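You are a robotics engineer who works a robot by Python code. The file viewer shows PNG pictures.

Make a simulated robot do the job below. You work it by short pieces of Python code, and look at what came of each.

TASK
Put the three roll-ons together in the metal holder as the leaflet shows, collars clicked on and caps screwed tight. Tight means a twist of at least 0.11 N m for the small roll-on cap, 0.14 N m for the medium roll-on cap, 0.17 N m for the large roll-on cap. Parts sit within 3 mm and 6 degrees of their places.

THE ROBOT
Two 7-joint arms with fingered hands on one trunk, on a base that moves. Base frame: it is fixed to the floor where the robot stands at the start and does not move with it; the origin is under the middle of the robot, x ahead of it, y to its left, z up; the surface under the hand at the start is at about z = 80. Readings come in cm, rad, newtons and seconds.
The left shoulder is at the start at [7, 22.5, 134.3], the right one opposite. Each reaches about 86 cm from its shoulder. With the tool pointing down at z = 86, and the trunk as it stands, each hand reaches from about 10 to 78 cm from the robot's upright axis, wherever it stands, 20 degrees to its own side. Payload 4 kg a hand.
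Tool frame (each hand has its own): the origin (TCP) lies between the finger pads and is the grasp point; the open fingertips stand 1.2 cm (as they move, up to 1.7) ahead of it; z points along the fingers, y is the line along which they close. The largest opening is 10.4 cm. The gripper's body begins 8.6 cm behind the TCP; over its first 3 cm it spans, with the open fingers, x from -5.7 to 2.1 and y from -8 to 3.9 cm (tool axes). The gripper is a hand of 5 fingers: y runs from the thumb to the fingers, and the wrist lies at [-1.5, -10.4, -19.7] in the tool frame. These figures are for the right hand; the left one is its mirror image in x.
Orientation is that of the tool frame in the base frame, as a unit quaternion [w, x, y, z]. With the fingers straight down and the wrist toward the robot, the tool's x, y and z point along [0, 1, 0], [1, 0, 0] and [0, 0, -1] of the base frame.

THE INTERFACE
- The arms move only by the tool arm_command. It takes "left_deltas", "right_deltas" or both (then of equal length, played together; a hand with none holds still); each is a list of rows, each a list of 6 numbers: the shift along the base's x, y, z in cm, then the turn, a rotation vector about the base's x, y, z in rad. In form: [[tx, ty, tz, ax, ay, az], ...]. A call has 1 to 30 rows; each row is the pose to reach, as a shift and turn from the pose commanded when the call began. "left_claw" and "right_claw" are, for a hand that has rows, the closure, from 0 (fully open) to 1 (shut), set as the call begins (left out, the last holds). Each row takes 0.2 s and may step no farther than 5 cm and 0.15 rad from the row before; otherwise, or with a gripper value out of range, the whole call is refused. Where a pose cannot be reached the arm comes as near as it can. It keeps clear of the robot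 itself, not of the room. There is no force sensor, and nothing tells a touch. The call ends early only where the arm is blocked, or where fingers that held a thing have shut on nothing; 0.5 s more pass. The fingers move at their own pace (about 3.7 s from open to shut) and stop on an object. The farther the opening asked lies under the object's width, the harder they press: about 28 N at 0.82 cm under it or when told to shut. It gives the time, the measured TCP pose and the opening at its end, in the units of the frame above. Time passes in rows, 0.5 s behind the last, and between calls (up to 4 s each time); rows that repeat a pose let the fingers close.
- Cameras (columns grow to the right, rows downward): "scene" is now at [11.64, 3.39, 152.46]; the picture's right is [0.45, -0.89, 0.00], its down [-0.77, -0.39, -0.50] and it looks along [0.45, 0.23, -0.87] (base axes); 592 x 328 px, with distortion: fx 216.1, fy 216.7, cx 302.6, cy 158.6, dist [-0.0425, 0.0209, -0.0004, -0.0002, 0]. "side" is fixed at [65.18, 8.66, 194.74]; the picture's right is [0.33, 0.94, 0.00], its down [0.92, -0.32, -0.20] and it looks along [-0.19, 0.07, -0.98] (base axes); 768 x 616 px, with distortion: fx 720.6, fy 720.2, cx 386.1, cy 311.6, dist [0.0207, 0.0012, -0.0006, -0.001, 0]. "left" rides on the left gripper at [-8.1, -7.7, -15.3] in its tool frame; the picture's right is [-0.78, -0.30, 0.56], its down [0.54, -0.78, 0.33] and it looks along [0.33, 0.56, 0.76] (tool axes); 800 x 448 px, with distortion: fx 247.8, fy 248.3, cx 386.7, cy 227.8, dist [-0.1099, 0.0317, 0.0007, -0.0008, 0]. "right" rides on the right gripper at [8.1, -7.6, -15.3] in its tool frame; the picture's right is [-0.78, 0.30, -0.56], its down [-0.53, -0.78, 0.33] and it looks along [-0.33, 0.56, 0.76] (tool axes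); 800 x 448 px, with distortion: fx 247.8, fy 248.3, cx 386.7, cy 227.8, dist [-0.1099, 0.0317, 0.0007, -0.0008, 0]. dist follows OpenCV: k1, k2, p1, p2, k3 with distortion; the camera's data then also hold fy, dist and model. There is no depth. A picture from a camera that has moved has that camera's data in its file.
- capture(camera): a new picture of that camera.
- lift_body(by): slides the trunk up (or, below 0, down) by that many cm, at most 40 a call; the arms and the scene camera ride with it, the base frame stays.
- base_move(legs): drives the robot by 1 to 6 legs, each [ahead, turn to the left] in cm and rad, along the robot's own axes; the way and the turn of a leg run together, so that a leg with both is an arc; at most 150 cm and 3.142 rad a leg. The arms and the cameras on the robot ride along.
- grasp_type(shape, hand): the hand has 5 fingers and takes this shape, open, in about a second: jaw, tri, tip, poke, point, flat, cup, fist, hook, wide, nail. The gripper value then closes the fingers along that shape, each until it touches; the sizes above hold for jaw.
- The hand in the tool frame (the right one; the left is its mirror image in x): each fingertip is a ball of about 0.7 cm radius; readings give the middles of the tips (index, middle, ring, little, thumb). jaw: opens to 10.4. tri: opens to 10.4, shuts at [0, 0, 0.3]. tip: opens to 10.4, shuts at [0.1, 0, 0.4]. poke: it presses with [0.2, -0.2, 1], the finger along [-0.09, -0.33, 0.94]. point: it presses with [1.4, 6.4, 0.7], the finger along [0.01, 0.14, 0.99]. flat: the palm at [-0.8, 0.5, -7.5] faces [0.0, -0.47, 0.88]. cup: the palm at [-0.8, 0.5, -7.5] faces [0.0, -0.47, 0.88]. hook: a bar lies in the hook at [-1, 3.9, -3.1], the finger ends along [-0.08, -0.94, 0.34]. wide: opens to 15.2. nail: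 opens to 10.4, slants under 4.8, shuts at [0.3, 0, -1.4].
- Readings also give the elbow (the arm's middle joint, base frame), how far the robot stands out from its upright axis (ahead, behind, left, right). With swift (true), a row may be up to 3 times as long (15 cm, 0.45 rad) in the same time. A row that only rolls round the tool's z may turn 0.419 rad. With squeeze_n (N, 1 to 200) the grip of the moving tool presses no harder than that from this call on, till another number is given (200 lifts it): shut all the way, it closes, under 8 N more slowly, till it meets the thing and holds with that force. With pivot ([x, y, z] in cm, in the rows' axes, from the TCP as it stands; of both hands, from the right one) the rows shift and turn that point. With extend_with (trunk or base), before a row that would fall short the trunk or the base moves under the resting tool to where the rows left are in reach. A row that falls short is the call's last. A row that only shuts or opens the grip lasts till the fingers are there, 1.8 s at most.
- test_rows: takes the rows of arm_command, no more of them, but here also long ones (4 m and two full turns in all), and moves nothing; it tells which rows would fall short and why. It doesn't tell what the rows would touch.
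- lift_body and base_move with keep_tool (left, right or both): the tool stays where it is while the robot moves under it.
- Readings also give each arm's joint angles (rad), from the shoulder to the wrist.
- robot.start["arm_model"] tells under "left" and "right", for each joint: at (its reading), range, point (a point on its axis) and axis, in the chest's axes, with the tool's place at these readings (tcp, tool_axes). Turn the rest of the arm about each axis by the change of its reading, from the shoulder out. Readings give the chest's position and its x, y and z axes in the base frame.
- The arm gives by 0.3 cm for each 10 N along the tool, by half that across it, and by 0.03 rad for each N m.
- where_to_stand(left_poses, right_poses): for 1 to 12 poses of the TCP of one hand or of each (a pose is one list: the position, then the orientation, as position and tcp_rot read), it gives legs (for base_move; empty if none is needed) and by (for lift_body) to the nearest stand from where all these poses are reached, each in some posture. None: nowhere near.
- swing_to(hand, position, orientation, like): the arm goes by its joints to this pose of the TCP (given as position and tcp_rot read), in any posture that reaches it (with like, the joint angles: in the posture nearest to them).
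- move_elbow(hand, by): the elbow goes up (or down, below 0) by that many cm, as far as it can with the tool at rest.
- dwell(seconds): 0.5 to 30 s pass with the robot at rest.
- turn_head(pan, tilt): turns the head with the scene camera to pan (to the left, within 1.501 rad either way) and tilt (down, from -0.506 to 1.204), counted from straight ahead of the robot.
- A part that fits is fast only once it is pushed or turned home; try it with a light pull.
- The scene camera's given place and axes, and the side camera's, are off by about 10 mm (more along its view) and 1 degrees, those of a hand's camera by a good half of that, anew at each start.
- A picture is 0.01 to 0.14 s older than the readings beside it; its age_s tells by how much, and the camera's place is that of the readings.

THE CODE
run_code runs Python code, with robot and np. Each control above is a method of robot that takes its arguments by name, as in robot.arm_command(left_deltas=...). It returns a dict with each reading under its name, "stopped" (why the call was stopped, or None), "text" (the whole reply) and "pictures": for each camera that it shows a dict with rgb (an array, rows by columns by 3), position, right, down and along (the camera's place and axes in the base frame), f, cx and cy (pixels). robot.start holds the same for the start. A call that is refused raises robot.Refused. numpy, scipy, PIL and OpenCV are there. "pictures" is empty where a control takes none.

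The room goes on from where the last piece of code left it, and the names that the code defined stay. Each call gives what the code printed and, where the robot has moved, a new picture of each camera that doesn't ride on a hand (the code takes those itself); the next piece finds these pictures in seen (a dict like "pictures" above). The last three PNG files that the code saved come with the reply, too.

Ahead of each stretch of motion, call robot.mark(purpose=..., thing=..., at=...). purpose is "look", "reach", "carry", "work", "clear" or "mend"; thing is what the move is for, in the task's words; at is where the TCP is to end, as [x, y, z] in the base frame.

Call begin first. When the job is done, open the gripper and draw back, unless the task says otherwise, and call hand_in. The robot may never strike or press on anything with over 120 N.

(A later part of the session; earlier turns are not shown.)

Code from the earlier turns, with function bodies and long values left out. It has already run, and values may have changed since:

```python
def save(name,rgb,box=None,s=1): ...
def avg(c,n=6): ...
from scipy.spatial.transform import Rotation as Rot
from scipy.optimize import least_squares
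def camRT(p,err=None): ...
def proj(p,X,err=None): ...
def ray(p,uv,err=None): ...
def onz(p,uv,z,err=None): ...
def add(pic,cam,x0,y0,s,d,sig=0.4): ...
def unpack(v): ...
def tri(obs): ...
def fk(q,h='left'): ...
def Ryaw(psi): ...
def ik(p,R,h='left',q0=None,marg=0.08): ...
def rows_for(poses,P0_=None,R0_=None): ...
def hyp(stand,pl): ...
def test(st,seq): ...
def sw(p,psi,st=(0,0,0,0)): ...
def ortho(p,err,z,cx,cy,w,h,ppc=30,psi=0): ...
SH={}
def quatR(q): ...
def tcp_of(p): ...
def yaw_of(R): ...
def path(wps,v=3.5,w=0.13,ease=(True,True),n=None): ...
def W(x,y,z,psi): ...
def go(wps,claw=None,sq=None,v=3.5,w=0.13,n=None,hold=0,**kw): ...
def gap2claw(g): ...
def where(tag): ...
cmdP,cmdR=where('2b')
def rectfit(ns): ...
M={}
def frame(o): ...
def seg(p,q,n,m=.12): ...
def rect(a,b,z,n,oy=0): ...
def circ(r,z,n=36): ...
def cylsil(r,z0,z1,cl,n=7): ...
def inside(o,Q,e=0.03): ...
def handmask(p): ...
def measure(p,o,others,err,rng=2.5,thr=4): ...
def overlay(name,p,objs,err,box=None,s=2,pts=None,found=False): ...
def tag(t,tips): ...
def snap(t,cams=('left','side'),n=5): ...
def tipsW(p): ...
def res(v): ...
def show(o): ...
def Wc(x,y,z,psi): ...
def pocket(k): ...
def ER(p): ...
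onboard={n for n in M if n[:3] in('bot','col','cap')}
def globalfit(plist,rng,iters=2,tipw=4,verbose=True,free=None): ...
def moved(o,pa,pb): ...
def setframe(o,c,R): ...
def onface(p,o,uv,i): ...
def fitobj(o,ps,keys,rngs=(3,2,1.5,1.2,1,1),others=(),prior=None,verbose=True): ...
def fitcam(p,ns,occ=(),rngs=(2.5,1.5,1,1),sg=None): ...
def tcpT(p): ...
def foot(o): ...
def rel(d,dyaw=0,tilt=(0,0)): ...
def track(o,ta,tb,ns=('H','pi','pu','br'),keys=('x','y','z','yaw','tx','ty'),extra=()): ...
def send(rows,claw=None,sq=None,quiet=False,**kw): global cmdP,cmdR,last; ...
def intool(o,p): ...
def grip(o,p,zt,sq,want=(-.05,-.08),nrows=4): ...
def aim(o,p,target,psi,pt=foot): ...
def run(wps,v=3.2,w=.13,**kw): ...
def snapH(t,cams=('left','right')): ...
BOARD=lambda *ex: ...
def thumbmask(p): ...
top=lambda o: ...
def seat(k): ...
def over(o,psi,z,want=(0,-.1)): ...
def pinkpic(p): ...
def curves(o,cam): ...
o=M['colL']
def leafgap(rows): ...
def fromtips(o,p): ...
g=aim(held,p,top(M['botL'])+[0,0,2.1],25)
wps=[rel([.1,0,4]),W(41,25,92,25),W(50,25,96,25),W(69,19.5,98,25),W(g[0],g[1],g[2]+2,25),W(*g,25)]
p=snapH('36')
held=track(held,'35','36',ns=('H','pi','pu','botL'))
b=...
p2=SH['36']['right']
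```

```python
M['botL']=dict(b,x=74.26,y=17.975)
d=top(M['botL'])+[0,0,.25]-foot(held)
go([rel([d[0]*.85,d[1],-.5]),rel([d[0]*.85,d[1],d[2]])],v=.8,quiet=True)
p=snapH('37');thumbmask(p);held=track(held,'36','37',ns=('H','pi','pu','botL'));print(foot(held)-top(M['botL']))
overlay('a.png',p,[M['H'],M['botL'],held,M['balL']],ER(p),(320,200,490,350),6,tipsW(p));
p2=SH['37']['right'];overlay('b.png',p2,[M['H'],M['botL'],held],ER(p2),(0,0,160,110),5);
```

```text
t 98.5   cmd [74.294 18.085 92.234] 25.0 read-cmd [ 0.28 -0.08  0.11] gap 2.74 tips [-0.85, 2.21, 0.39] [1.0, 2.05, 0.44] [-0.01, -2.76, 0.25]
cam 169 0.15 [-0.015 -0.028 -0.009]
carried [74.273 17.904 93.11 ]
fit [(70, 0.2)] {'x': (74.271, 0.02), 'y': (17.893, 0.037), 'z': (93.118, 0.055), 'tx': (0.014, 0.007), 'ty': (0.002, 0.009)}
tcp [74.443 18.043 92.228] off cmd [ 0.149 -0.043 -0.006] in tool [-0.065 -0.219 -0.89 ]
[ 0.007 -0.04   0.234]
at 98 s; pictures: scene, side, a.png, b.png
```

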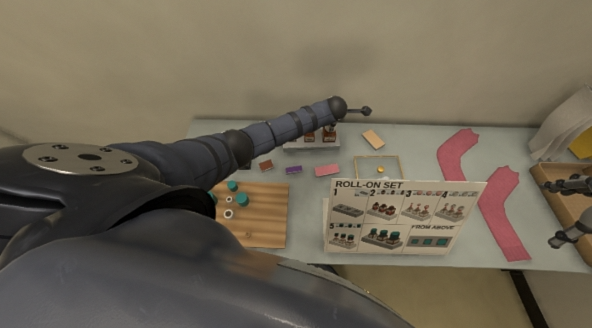

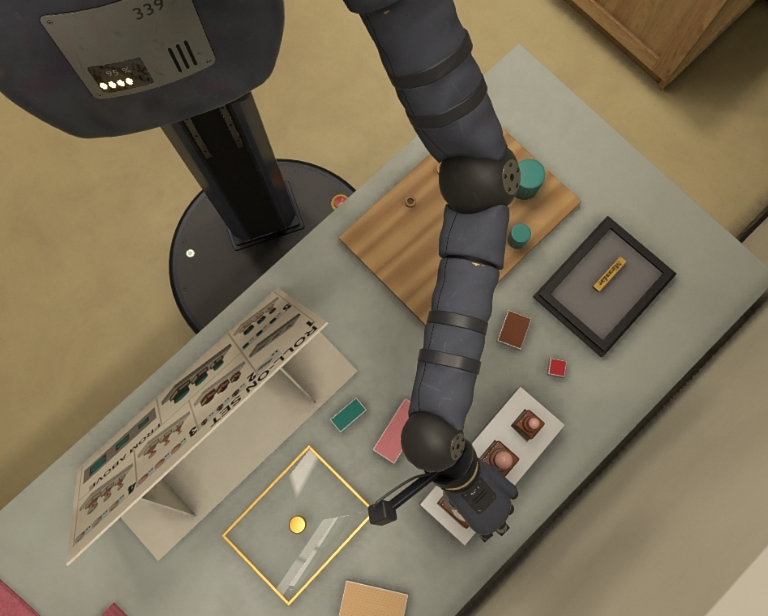

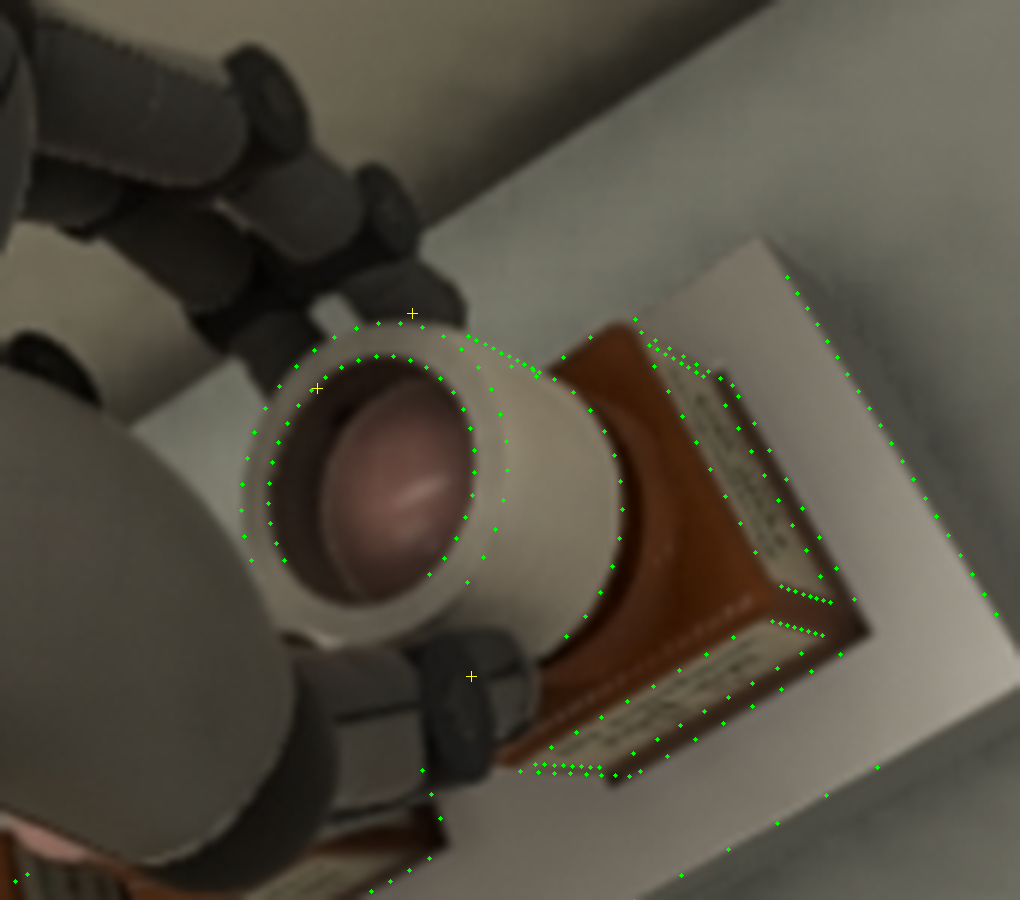

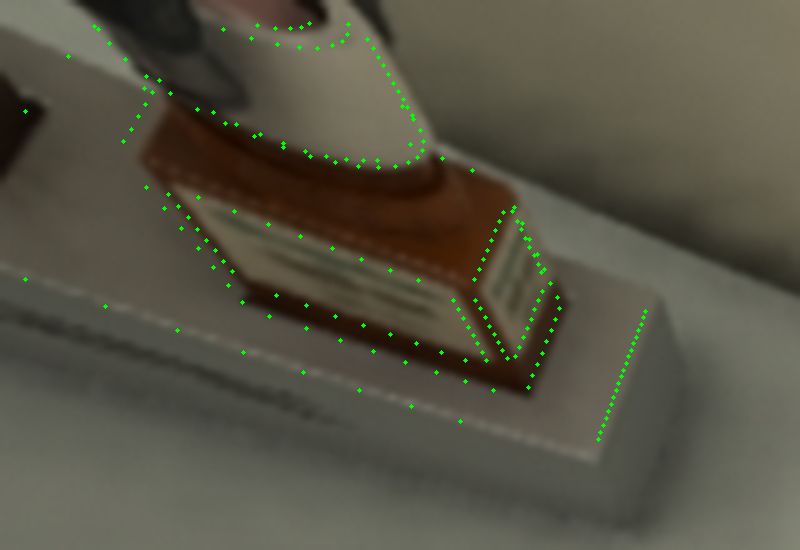

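```python
robot.mark(purpose='work',thing='large roll-on collar',at=[74.3,18.1,90.6])
go([rel([0,.04,-1.3])],v=.4,quiet=True)
def state(k,ta,tb,o,ns=('H','pi','pu'),pic=True):
    p=snapH(tb);thumbmask(p);o=moved(o,SH[ta]['left'],p);p0=tcpT(p)[0];fitcam(p,ns,[o]);d=tcpT(p)[0]-p0
    o=dict(o,x=o['x']+d[0],y=o['y']+d[1],z=o['z']+d[2])
    o=fitobj(o,[p],['x','y','z','tx','ty'],rngs=(2.5,2,1.5,1,1,1),others=[M['H'],M['bal'+k]],prior=dict(x=.15,y=.15,z=.2,tx=.03,ty=.03))
    b=fitobj(M['bot'+k],[p],['x','y','z','yaw'],rngs=(2,1.5,1,1),others=[M['H'],o,M['bal'+k]],prior=dict(x=.07,y=.07,z=.3))
    T,Rt=tcpT(p);print('tcp-cmd',T-cmdP,'rot',Rot.from_matrix(Rt@cmdR.T).as_rotvec(),'in tool',intool(o,p),'foot-neck',foot(o)-top(M['bot'+k]),'bottle moved',top(b)-top(M['bot'+k]))
    if pic:
        overlay('a.png',p,[M['H'],b,o,M['bal'+k]],ER(p),(320,200,490,350),6,tipsW(p))
        if k=='L': save('b.png',SH[tb]['right']['rgb'],(0,0,160,110),6)
    return o,b
held,b=state('L','37','38',held)
```

```text
t 100.0   cmd [74.294 18.125 90.934] 25.0 read-cmd [ 0.28 -0.1   0.28] gap 2.75 tips [-0.85, 2.21, 0.39] [1.0, 2.05, 0.44] [0.04, -2.79, 0.27]
cam 98 0.1 [ 0.003 -0.016  0.018]
fit [(76, 0.2)] {'x': (74.234, 0.023), 'y': (17.959, 0.041), 'z': (92.062, 0.062), 'tx': (0.013, 0.008), 'ty': (-0.006, 0.01)}
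fit [(71, 0.2)] {'x': (74.219, 0.014), 'y': (17.957, 0.04), 'z': (90.098, 0.112), 'yaw': (29.079, 0.277)}
tcp-cmd [0.139 0.004 0.138] rot [-0.004 -0.003  0.001] in tool [-0.074 -0.25  -0.991] foot-neck [-0.009  0.022 -0.821] bottle moved [-0.041 -0.018  0.107]
at 100 s; pictures: scene, side, a.png, b.png
```

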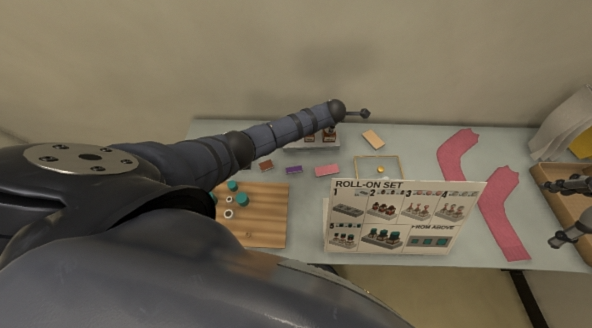

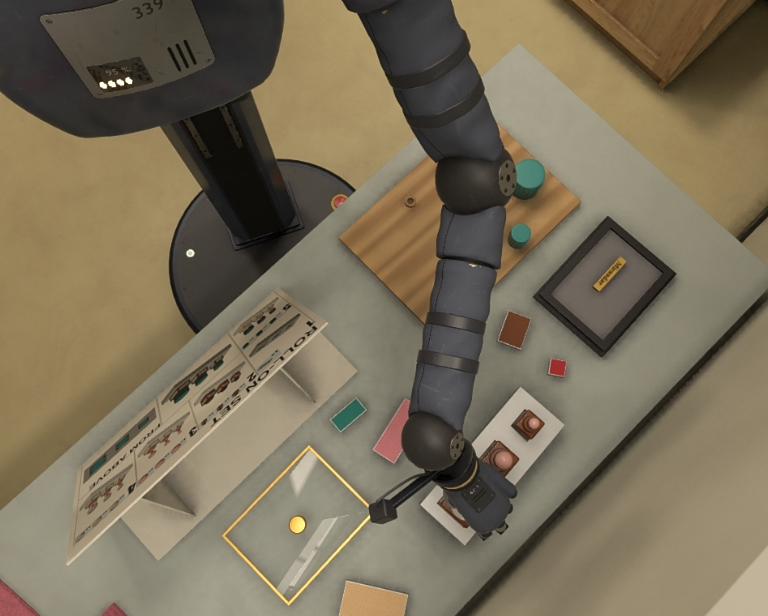

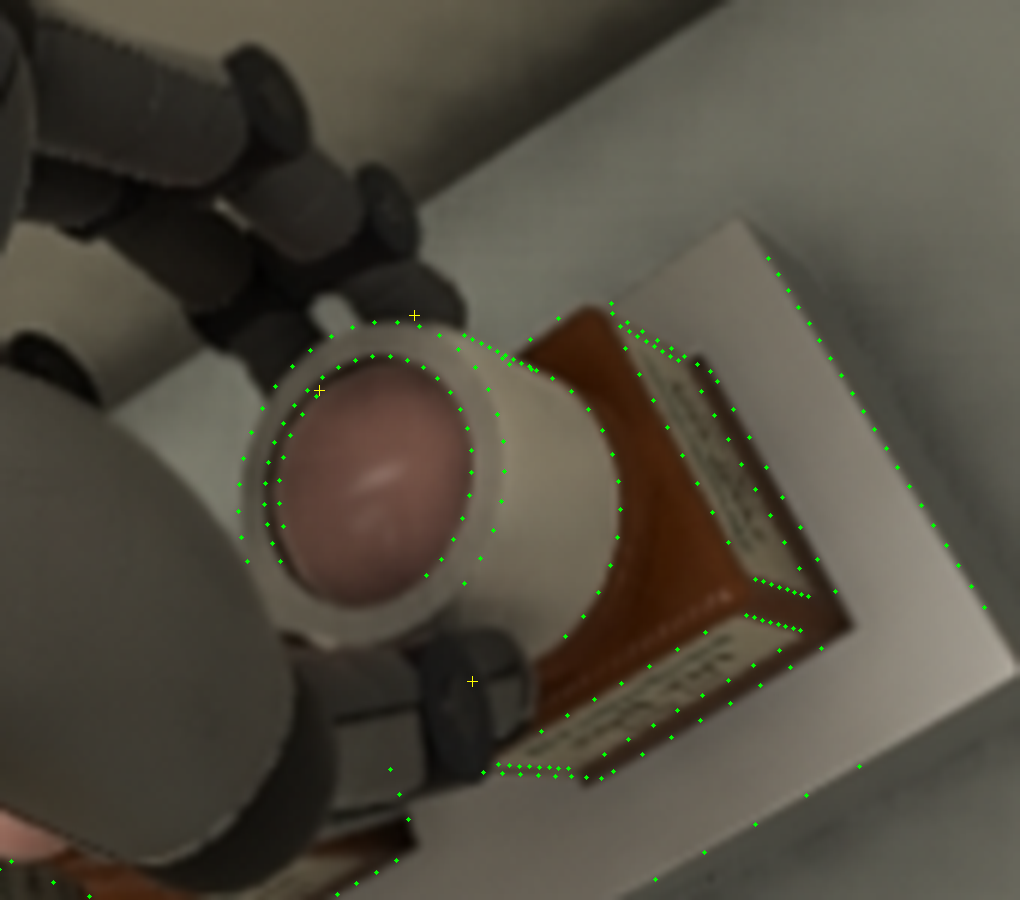

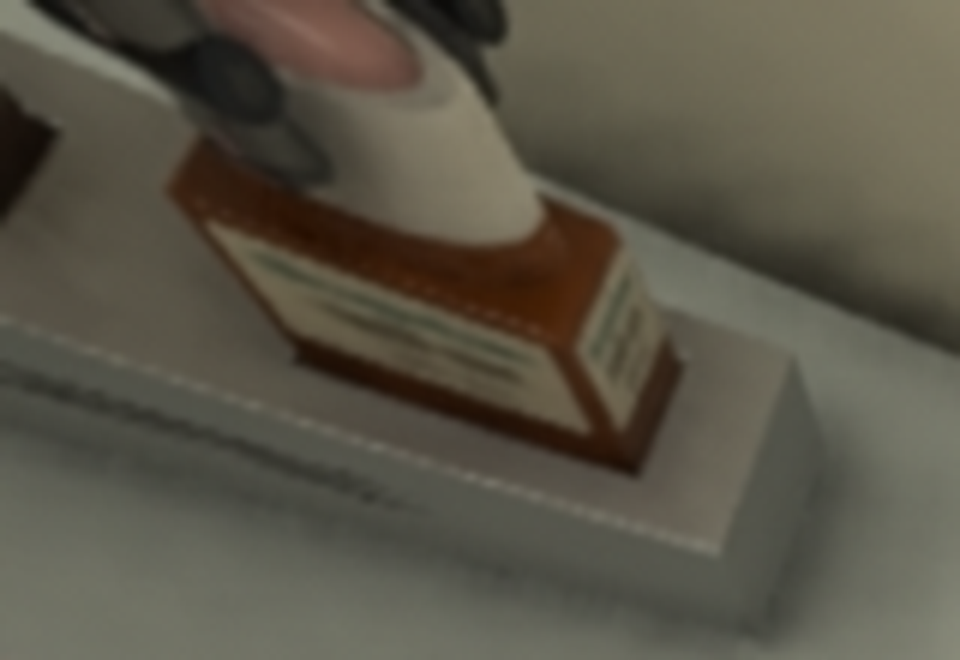

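```python
go([rel([0,0,-.6])],n=3,quiet=True)
held,b=state('L','38','39',held,pic=False)
go([rel([0,0,1.45])],n=4,quiet=True)
held,b=state('L','39','40',held)
```

```text
t 100.8   cmd [74.294 18.125 90.334] 25.0 read-cmd [0.17 0.01 0.69] gap 2.78 tips [-0.79, 2.06, 0.47] [0.79, 2.08, 0.39] [0.04, -2.79, 0.27]
cam 99 0.1 [0.017 0.068 0.013]
fit [(74, 0.2)] {'x': (74.228, 0.023), 'y': (17.96, 0.042), 'z': (92.06, 0.065), 'tx': (0.015, 0.008), 'ty': (-0.014, 0.01)}
fit [(71, 0.2)] {'x': (74.231, 0.016), 'y': (17.973, 0.039), 'z': (90.015, 0.107), 'yaw': (28.946, 0.286)}
tcp-cmd [0.152 0.056 0.661] rot [-0.002 -0.01   0.003] in tool [-0.113 -0.283 -1.067] foot-neck [ 0.009  0.028 -0.823] bottle moved [-0.029 -0.002  0.024]
t 101.9   cmd [74.294 18.125 91.784] 25.0 read-cmd [ 0.2  -0.02 -0.12] gap 2.73 tips [-0.79, 2.06, 0.47] [0.67, 2.07, 0.38] [-0.06, -2.77, 0.3]
cam 94 0.1 [-0.017  0.07  -0.015]
fit [(69, 0.2)] {'x': (74.17, 0.025), 'y': (17.882, 0.044), 'z': (92.686, 0.069), 'tx': (0.022, 0.008), 'ty': (-0.016, 0.01)}
fit [(59, 0.4)] {'x': (74.261, 0.018), 'y': (18.008, 0.044), 'z': (90.322, 0.123), 'yaw': (28.073, 0.361)}
tcp-cmd [ 0.111  0.034 -0.096] rot [-0.001 -0.002  0.001] in tool [-0.154 -0.329 -0.998] foot-neck [-0.043 -0.029 -0.197] bottle moved [0.001 0.033 0.332]
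at 102 s; pictures: scene, side, a.png, b.png
```

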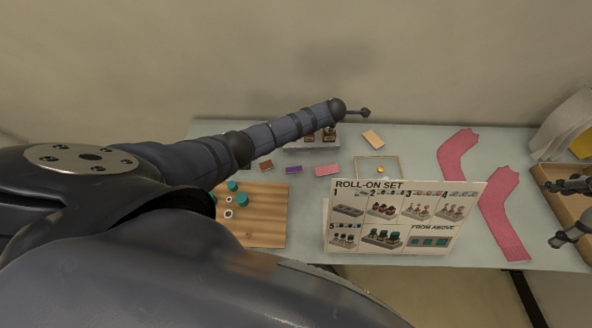

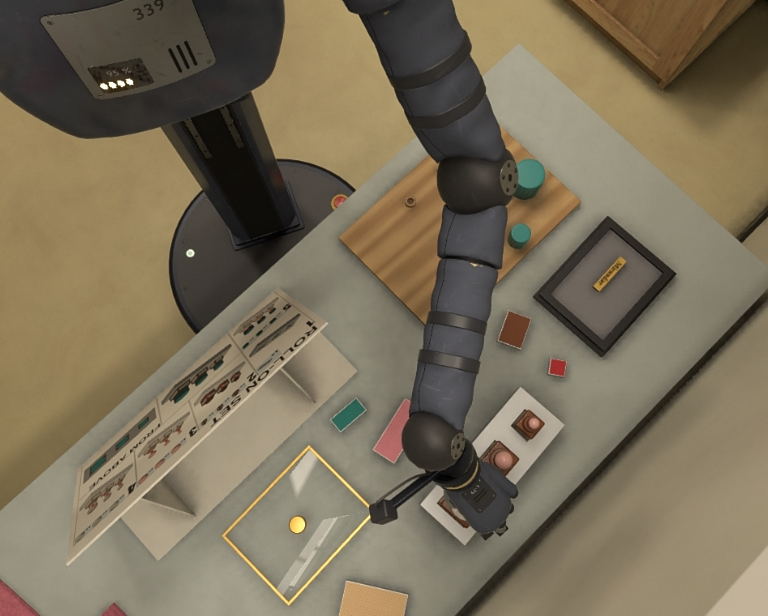

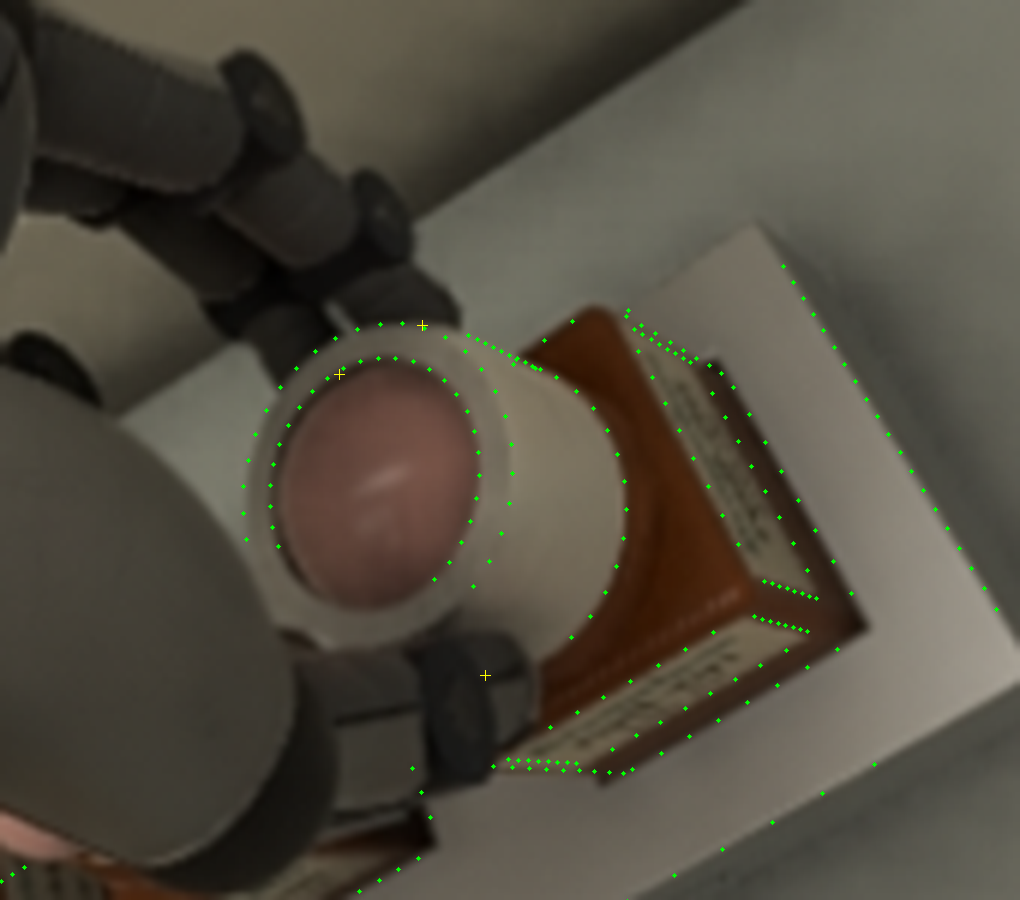

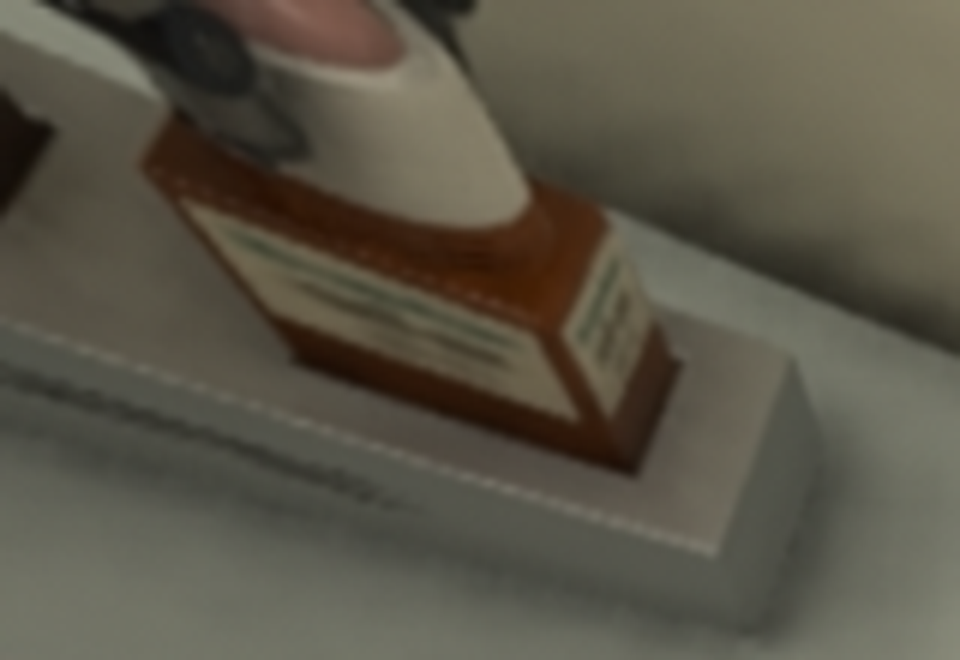

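```python
go([rel([.04,.03,-.78])],n=3,quiet=True)
robot.mark(purpose='clear',thing='large roll-on collar',at=[74.3,18.1,95])
send([[0]*6],claw=gap2claw(5.6),quiet=True)
M['colL'],M['botL']=state('L','38','41',dict(held,z=92.06,x=74.23,y=17.96),pic=True)
def toolray(p,uv,x):
    T,Rt=tcpT(p);t,d=ray(p,uv,ER(p));t=(t-T)@Rt;d=d@Rt;return t+d*((np.array(x)-t[0])/d[:,0])[:,None]
q=SH['20']['left'];U=lambda L:np.array(L)/4+[269.5,99.5]
print('index tip, DIP, DIPcap, PIP, PIPcap, MCP',toolray(q,U([(463,570),(400,520),(470,500),(330,455),(362,415),(180,420)]),[-.85,-1,-1,-1.2,-1.2,-1.5]))
print('middle DIP,PIP',toolray(q,U([(345,555),(270,510)]),[.8,.7]))
print('ring',toolray(q,U([(232,625),(255,640),(195,620)]),[2.5,2.5,2.5]))
print('thumb',toolray(q,U([(527,875),(490,910),(385,920),(345,1003),(150,740)]),[0,0,-.5,-.5,-.5]))
save('b.png',SH['20']['side']['rgb'],(390,70,520,210),7)
save('c.png',SH['3']['scene']['rgb'],(200,140,310,235),8)
```

```text
t 102.9   cmd [74.334 18.155 91.004] 25.0 read-cmd [0.16 0.06 0.14] gap 2.75 tips [-0.77, 2.21, 0.35] [0.95, 2.19, 0.38] [-0.06, -2.77, 0.3]
t 104.4   cmd [74.334 18.155 91.004] 25.0 read-cmd [ 0.17  0.09 -0.1 ] gap 5.69 tips [-0.8, 3.64, 0.43] [0.95, 3.49, 0.36] [0.03, -3.69, 0.31]
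cam 91 0.1 [-0.059  0.    -0.004]
fit [(84, 0.2)] {'x': (74.269, 0.017), 'y': (18.004, 0.038), 'z': (91.997, 0.058), 'tx': (0.01, 0.008), 'ty': (-0.012, 0.008)}
fit [(60, 0.2)] {'x': (74.257, 0.019), 'y': (17.974, 0.043), 'z': (90.032, 0.119), 'yaw': (29.269, 0.312)}
tcp-cmd [ 0.081  0.038 -0.16 ] rot [-0.003  0.001  0.   ] in tool [-0.112 -0.214 -1.152] foot-neck [ 0.044  0.058 -0.887] bottle moved [-0.003 -0.001  0.041]
index tip, DIP, DIPcap, PIP, PIPcap, MCP [[-0.85   3.264  0.428]
 [-1.     3.574 -1.852]
 [-1.     5.752  1.796]
 [-1.2    4.059 -4.025]
 [-1.2    6.039 -2.382]
 [-1.5    2.385 -8.173]]
middle DIP,PIP [[ 0.8    4.065 -1.356]
 [ 0.7    4.214 -3.675]]
ring [[ 2.5    2.688 -3.338]
 [ 2.5    2.508 -2.751]
 [ 2.5    2.497 -4.33 ]]
thumb [[ 0.    -3.204  0.37 ]
 [ 0.    -3.917 -1.284]
 [-0.5   -4.369 -4.884]
 [-0.5   -5.438 -6.092]
 [-0.5   -2.317 -8.556]]
at 104 s; pictures: scene, side, a.png, b.png, c.png
```

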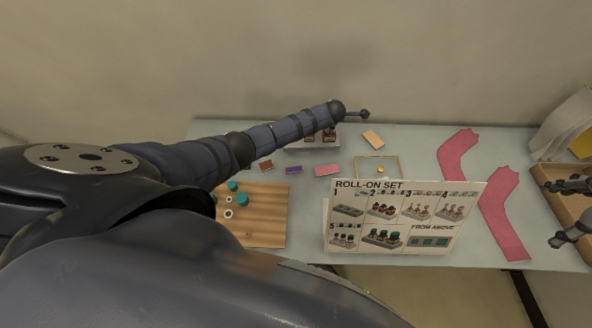

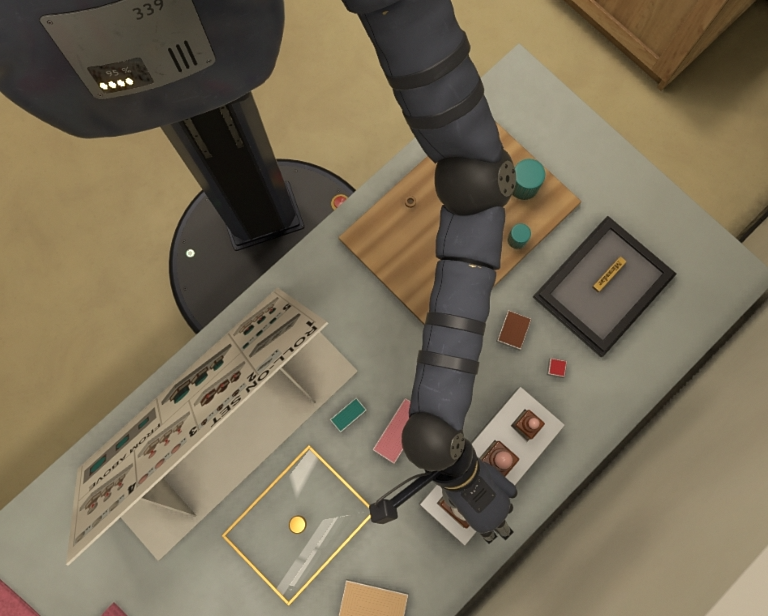

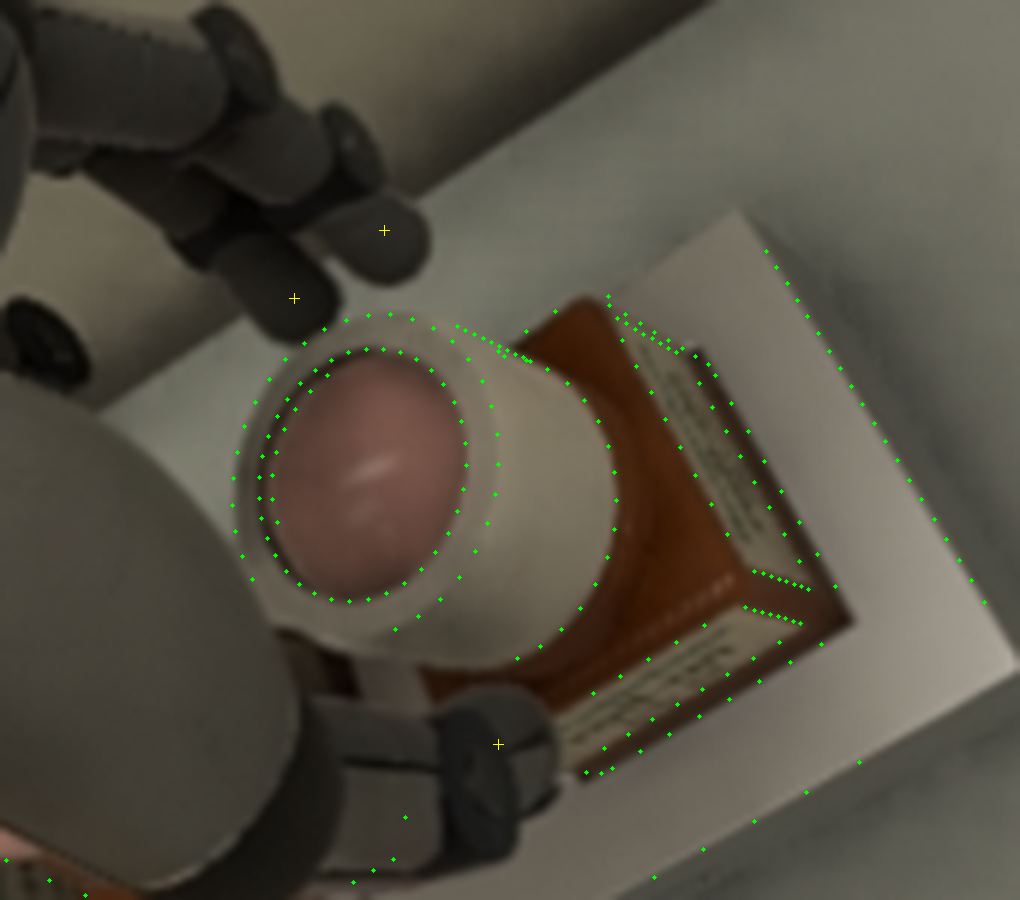

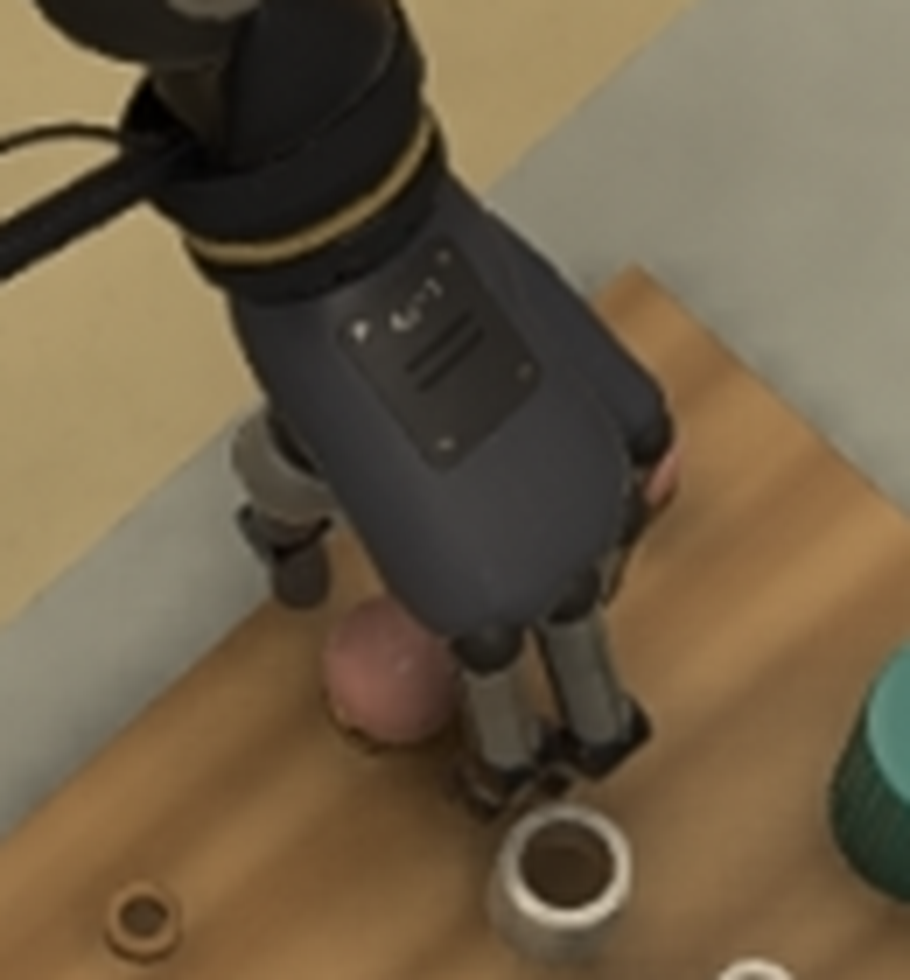

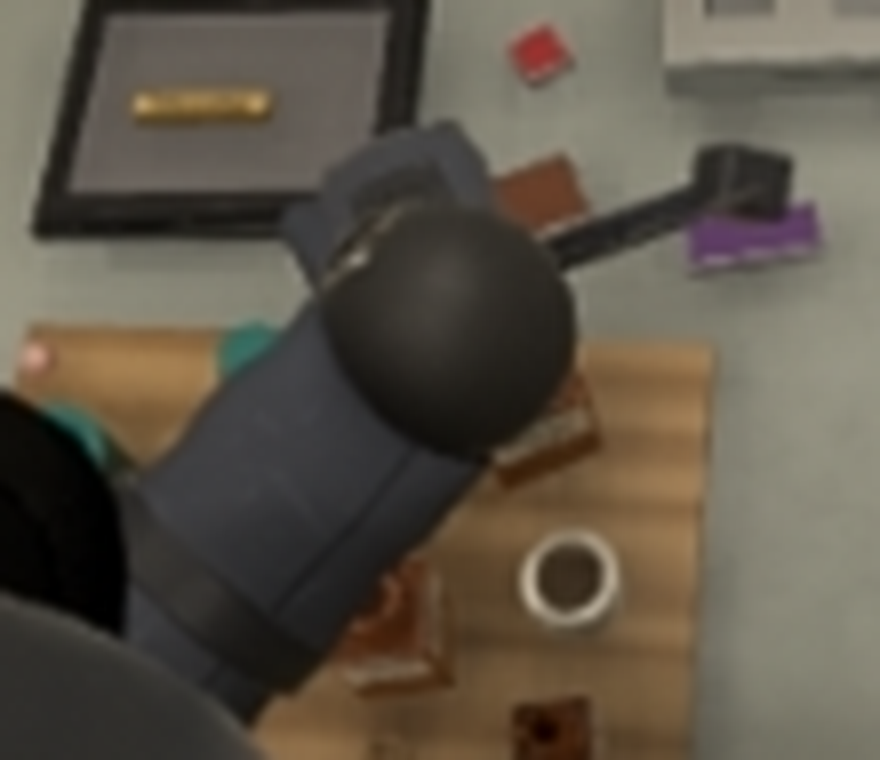

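```python
def handpts(gap):
    t=gap/2+.72;ch=[[(x,t,.4,.7),(x*1.15,t+.85,-1.4,.95),(x*1.3,.6*t+2.5,-3.8,1.1),(x*1.5,2.4,-8.2,1.2)] for x in(-.87,.87)]
    ch+=[[(2.9,2,-8,1.1),(2.8,2.2,-4.2,1),(2.6,.3,-4,.9),(2.5,-.7,-5.5,.7)],[(4.8,.8,-8.5,1.1),(4.5,1.3,-5,1),(4,0,-4.8,.9),(3.6,-.8,-6.2,.7)],[(0,-t-.1,.3,.7),(0,-t-.9,-1.8,1),(-.5,-.6*t-2.5,-5,1.4),(-.5,-3.5,-8,2.2)]]
    s=np.linspace(0,1,6)[:,None]
    return np.concatenate([np.array(c[i])+s*(np.array(c[i+1])-np.array(c[i])) for c in ch for i in range(3)])
def room(pos,psi,gap,ns):
    H=handpts(gap);Q=pos+H[:,:3]@Ryaw(psi).T;out={}
    for n in ns:
        o=M[n] if isinstance(n,str) else n;r=o.get('rb',o['ro']);zt=o['z']+(r if o['type']=='ball' else 0)
        dr=np.linalg.norm(Q[:,:2]-[o['x'],o['y']],axis=1)-r;dz=Q[:,2]-zt
        out[n if isinstance(n,str) else o['type']+str(len(out))]=(np.where((dr>0)&(dz>0),np.hypot(dr,dz),np.maximum(dr,dz))-H[:,3]).min()
    n=min(out,key=out.get);return n,round(float(out[n]),2)
for psi in range(-90,121,10):
    print(psi,room(np.r_[top(M['colM'])[:2],82.6],psi,4.8,['colS','capL','capM','capS']),room(np.r_[top(M['colS'])[:2],82.3],psi,3.6,['capL','capM','capS']))
```

```text
-90 ('capM', 1.19) ('capM', -1.6)
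-80 ('capM', 1.03) ('capM', -1.71)
-70 ('capM', 0.88) ('capM', -1.42)
-60 ('capM', 0.85) ('capM', -1.52)
-50 ('capM', 0.19) ('capM', -1.72)
-40 ('capM', -0.33) ('capM', -1.52)
-30 ('capM', -0.58) ('capM', -1.11)
-20 ('capM', -0.49) ('capM', -0.47)
-10 ('capM', -0.38) ('capS', -0.76)
0 ('capM', -0.59) ('capS', -1.0)
10 ('capM', -0.46) ('capS', -1.0)
20 ('colS', -0.17) ('capS', -0.74)
30 ('colS', -0.01) ('capS', -1.0)
40 ('colS', -0.06) ('capS', -1.0)
50 ('colS', -0.17) ('capS', -0.85)
60 ('colS', 0.02) ('capS', -0.33)
70 ('colS', 0.44) ('capM', 0.11)
80 ('colS', 1.01) ('capM', -0.49)
90 ('capL', 1.5) ('capM', -1.08)
100 ('capL', 1.39) ('capM', -1.31)
110 ('capL', 1.53) ('capM', -1.55)
120 ('capM', 1.58) ('capM', -1.45)
at 104 s; pictures: none, as the robot has not moved
```

```python
for psi in list(range(-140,-89,5))+list(range(60,81,4))+list(range(140,181,10)):
    best=[(room(np.r_[top(M['colS'])[:2],82.45]+Ryaw(psi)@[0,dy,0],psi,3.2,['capL','capM','capS']),dy) for dy in(-.2,0,.15)]
    print(psi,best)
off=np.array([.15,-.05,-.12])
for n,psi in [('colM',85),('colM',-75),('colS',68),('colS',-112)]:
    g=over(M[n],psi,82.6)
    rows=path([rel([0,0,3.8]),W(68,21,96,25),W(48,31,94.5,(25+psi)/2),W(g[0]+3,g[1]-1,91,psi),W(g[0],g[1],87.5,psi),W(*g,psi)],3.5,.145) if abs(psi-25)<105 else rows_for([rel([0,0,3.8]),W(68,21,96,25),W(48,31,94.5,(25+psi)/2),W(g[0],g[1],89,psi),W(*g,psi)])
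    print(n,psi,len(rows),leafgap(rows),robot.test_rows(left_deltas=rows)['text'][:250])
```

```text
-140 [(('capS', -0.36), -0.2), (('capS', -0.24), 0), (('capS', -0.15), 0.15)]
-135 [(('capS', -0.11), -0.2), (('capS', -0.01), 0), (('capS', 0.07), 0.15)]
-130 [(('capS', 0.17), -0.2), (('capM', 0.2), 0), (('capM', 0.19), 0.15)]
-125 [(('capM', 0.21), -0.2), (('capM', 0.2), 0), (('capM', 0.2), 0.15)]
-120 [(('capM', -0.01), -0.2), (('capM', 0.02), 0), (('capM', 0.05), 0.15)]
-115 [(('capM', -0.31), -0.2), (('capM', -0.3), 0), (('capM', -0.28), 0.15)]
-110 [(('capM', -0.61), -0.2), (('capM', -0.62), 0), (('capM', -0.62), 0.15)]
-105 [(('capM', -0.88), -0.2), (('capM', -0.92), 0), (('capM', -0.94), 0.15)]
-100 [(('capM', -1.13), -0.2), (('capM', -1.16), 0), (('capM', -1.16), 0.15)]
-95 [(('capM', -1.19), -0.2), (('capM', -1.31), 0), (('capM', -1.4), 0.15)]
-90 [(('capM', -1.32), -0.2), (('capM', -1.47), 0), (('capM', -1.59), 0.15)]
60 [(('capS', -0.22), -0.2), (('capS', -0.27), 0), (('capS', -0.31), 0.15)]
64 [(('capS', -0.02), -0.2), (('capS', -0.06), 0), (('capS', -0.07), 0.15)]
68 [(('capS', 0.19), -0.2), (('capS', 0.18), 0), (('capS', 0.18), 0.15)]
72 [(('capM', 0.02), -0.2), (('capM', 0.03), 0), (('capM', 0.05), 0.15)]
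76 [(('capM', -0.24), -0.2), (('capM', -0.21), 0), (('capM', -0.18), 0.15)]
80 [(('capM', -0.49), -0.2), (('capM', -0.44), 0), (('capM', -0.4), 0.15)]
140 [(('capM', -0.58), -0.2), (('capM', -0.5), 0), (('capM', -0.44), 0.15)]
150 [(('capM', 0.04), -0.2), (('capL', -0.05), 0), (('capL', -0.15), 0.15)]
160 [(('capL', 0.48), -0.2), (('capL', 0.39), 0), (('capL', 0.32), 0.15)]
170 [(('capS', 0.1), -0.2), (('capS', 0.17), 0), (('capS', 0.23), 0.15)]
180 [(('capS', -0.42), -0.2), (('capS', -0.31), 0), (('capS', -0.21), 0.15)]
colM 85 20 10.090383123502551 every row is in reach
left fingertips at the last pose, as now bent (base frame): [[29.6, 40.5, 82.3], [27.9, 40.6, 82.3], [25.9, 36.6, 88.4], [24.7, 36.5, 89.0], [28.1, 33.3, 82.4]]
colM -75 22 9.1004912865859 every row is in reach
left fingertips at the last pose, as now bent (base frame): [[28.6, 33.1, 82.3], [30.3, 33.7, 82.3], [30.8, 38.0, 88.4], [31.9, 38.5, 89.0], [27.5, 40.4, 82.4]]
colS 68 19 9.052446871370476 every row is in reach
left fingertips at the last pose, as now bent (base frame): [[35.2, 43.1, 82.3], [33.6, 43.7, 82.3], [30.5, 40.5, 88.4], [29.3, 40.7, 89.0], [31.7, 36.7, 82.4]]
colS -112 5 13.440813337729956 every row is in reach
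left fingertips at the last pose, as now bent (base frame): [[30.9, 36.9, 82.3], [32.5, 36.3, 82.3], [35.6, 39.5, 88.4], [36.7, 39.3, 89.0], [34.4, 43.3, 82.4]]
at 104 s; pictures: scene, side
```

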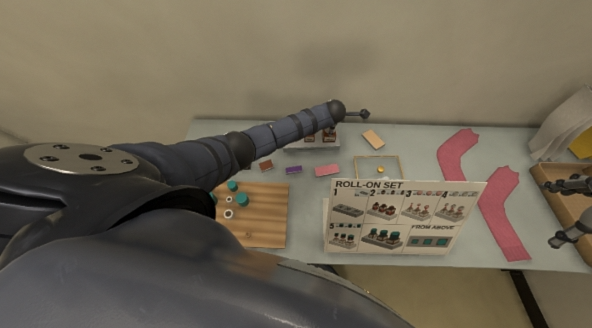

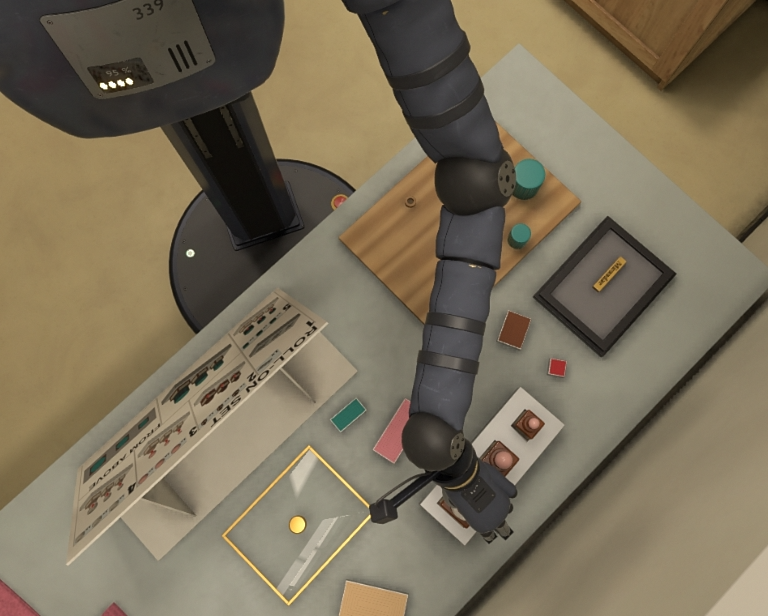

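```python
o=M['colM'];psi=87;g=over(o,psi,82.6,want=(-.02,-.15))
print(room(g+off,psi,5.3,['colS','capL','capM','capS']))
robot.mark(purpose='reach',thing='medium roll-on collar',at=list(g))
run([rel([0,0,3.8]),W(68,21,96,28),W(48,31,94.5,58),W(g[0]+3,g[1]-1,91.5,psi-2),W(g[0],g[1],87.5,psi),W(*g,psi)],claw=gap2claw(5.25))
snap('42');p=SH['42']['left'];fitcam(p,BOARD());print(tcpT(p)[0]-cmdP,intool(o,p))
overlay('a.png',p,list(M.values()),ER(p),(300,140,560,380),5,tipsW(p));
save('b.png',SH['42']['side']['rgb'],(420,130,560,270),7)
```

```text
('capL', 1.28)
t 109.3   cmd [28.247 37.048 82.72 ] 87.0 read-cmd [ 0.27 -0.13 -0.07] gap 5.17 tips [-0.86, 3.23, 0.35] [0.85, 3.39, 0.35] [0.07, -3.42, 0.35]
   q [-0.525, 0.719, -0.524, 1.915, -0.223, -1.522, 2.356] elbow [5.48, 43.43, 118.21] chest z 141.36
cam 383 0.2 [-0.062 -0.099 -0.048]
[ 0.159 -0.105 -0.038] [-0.009 -0.099 -0.671]
at 109 s; pictures: scene, side, a.png, b.png
```

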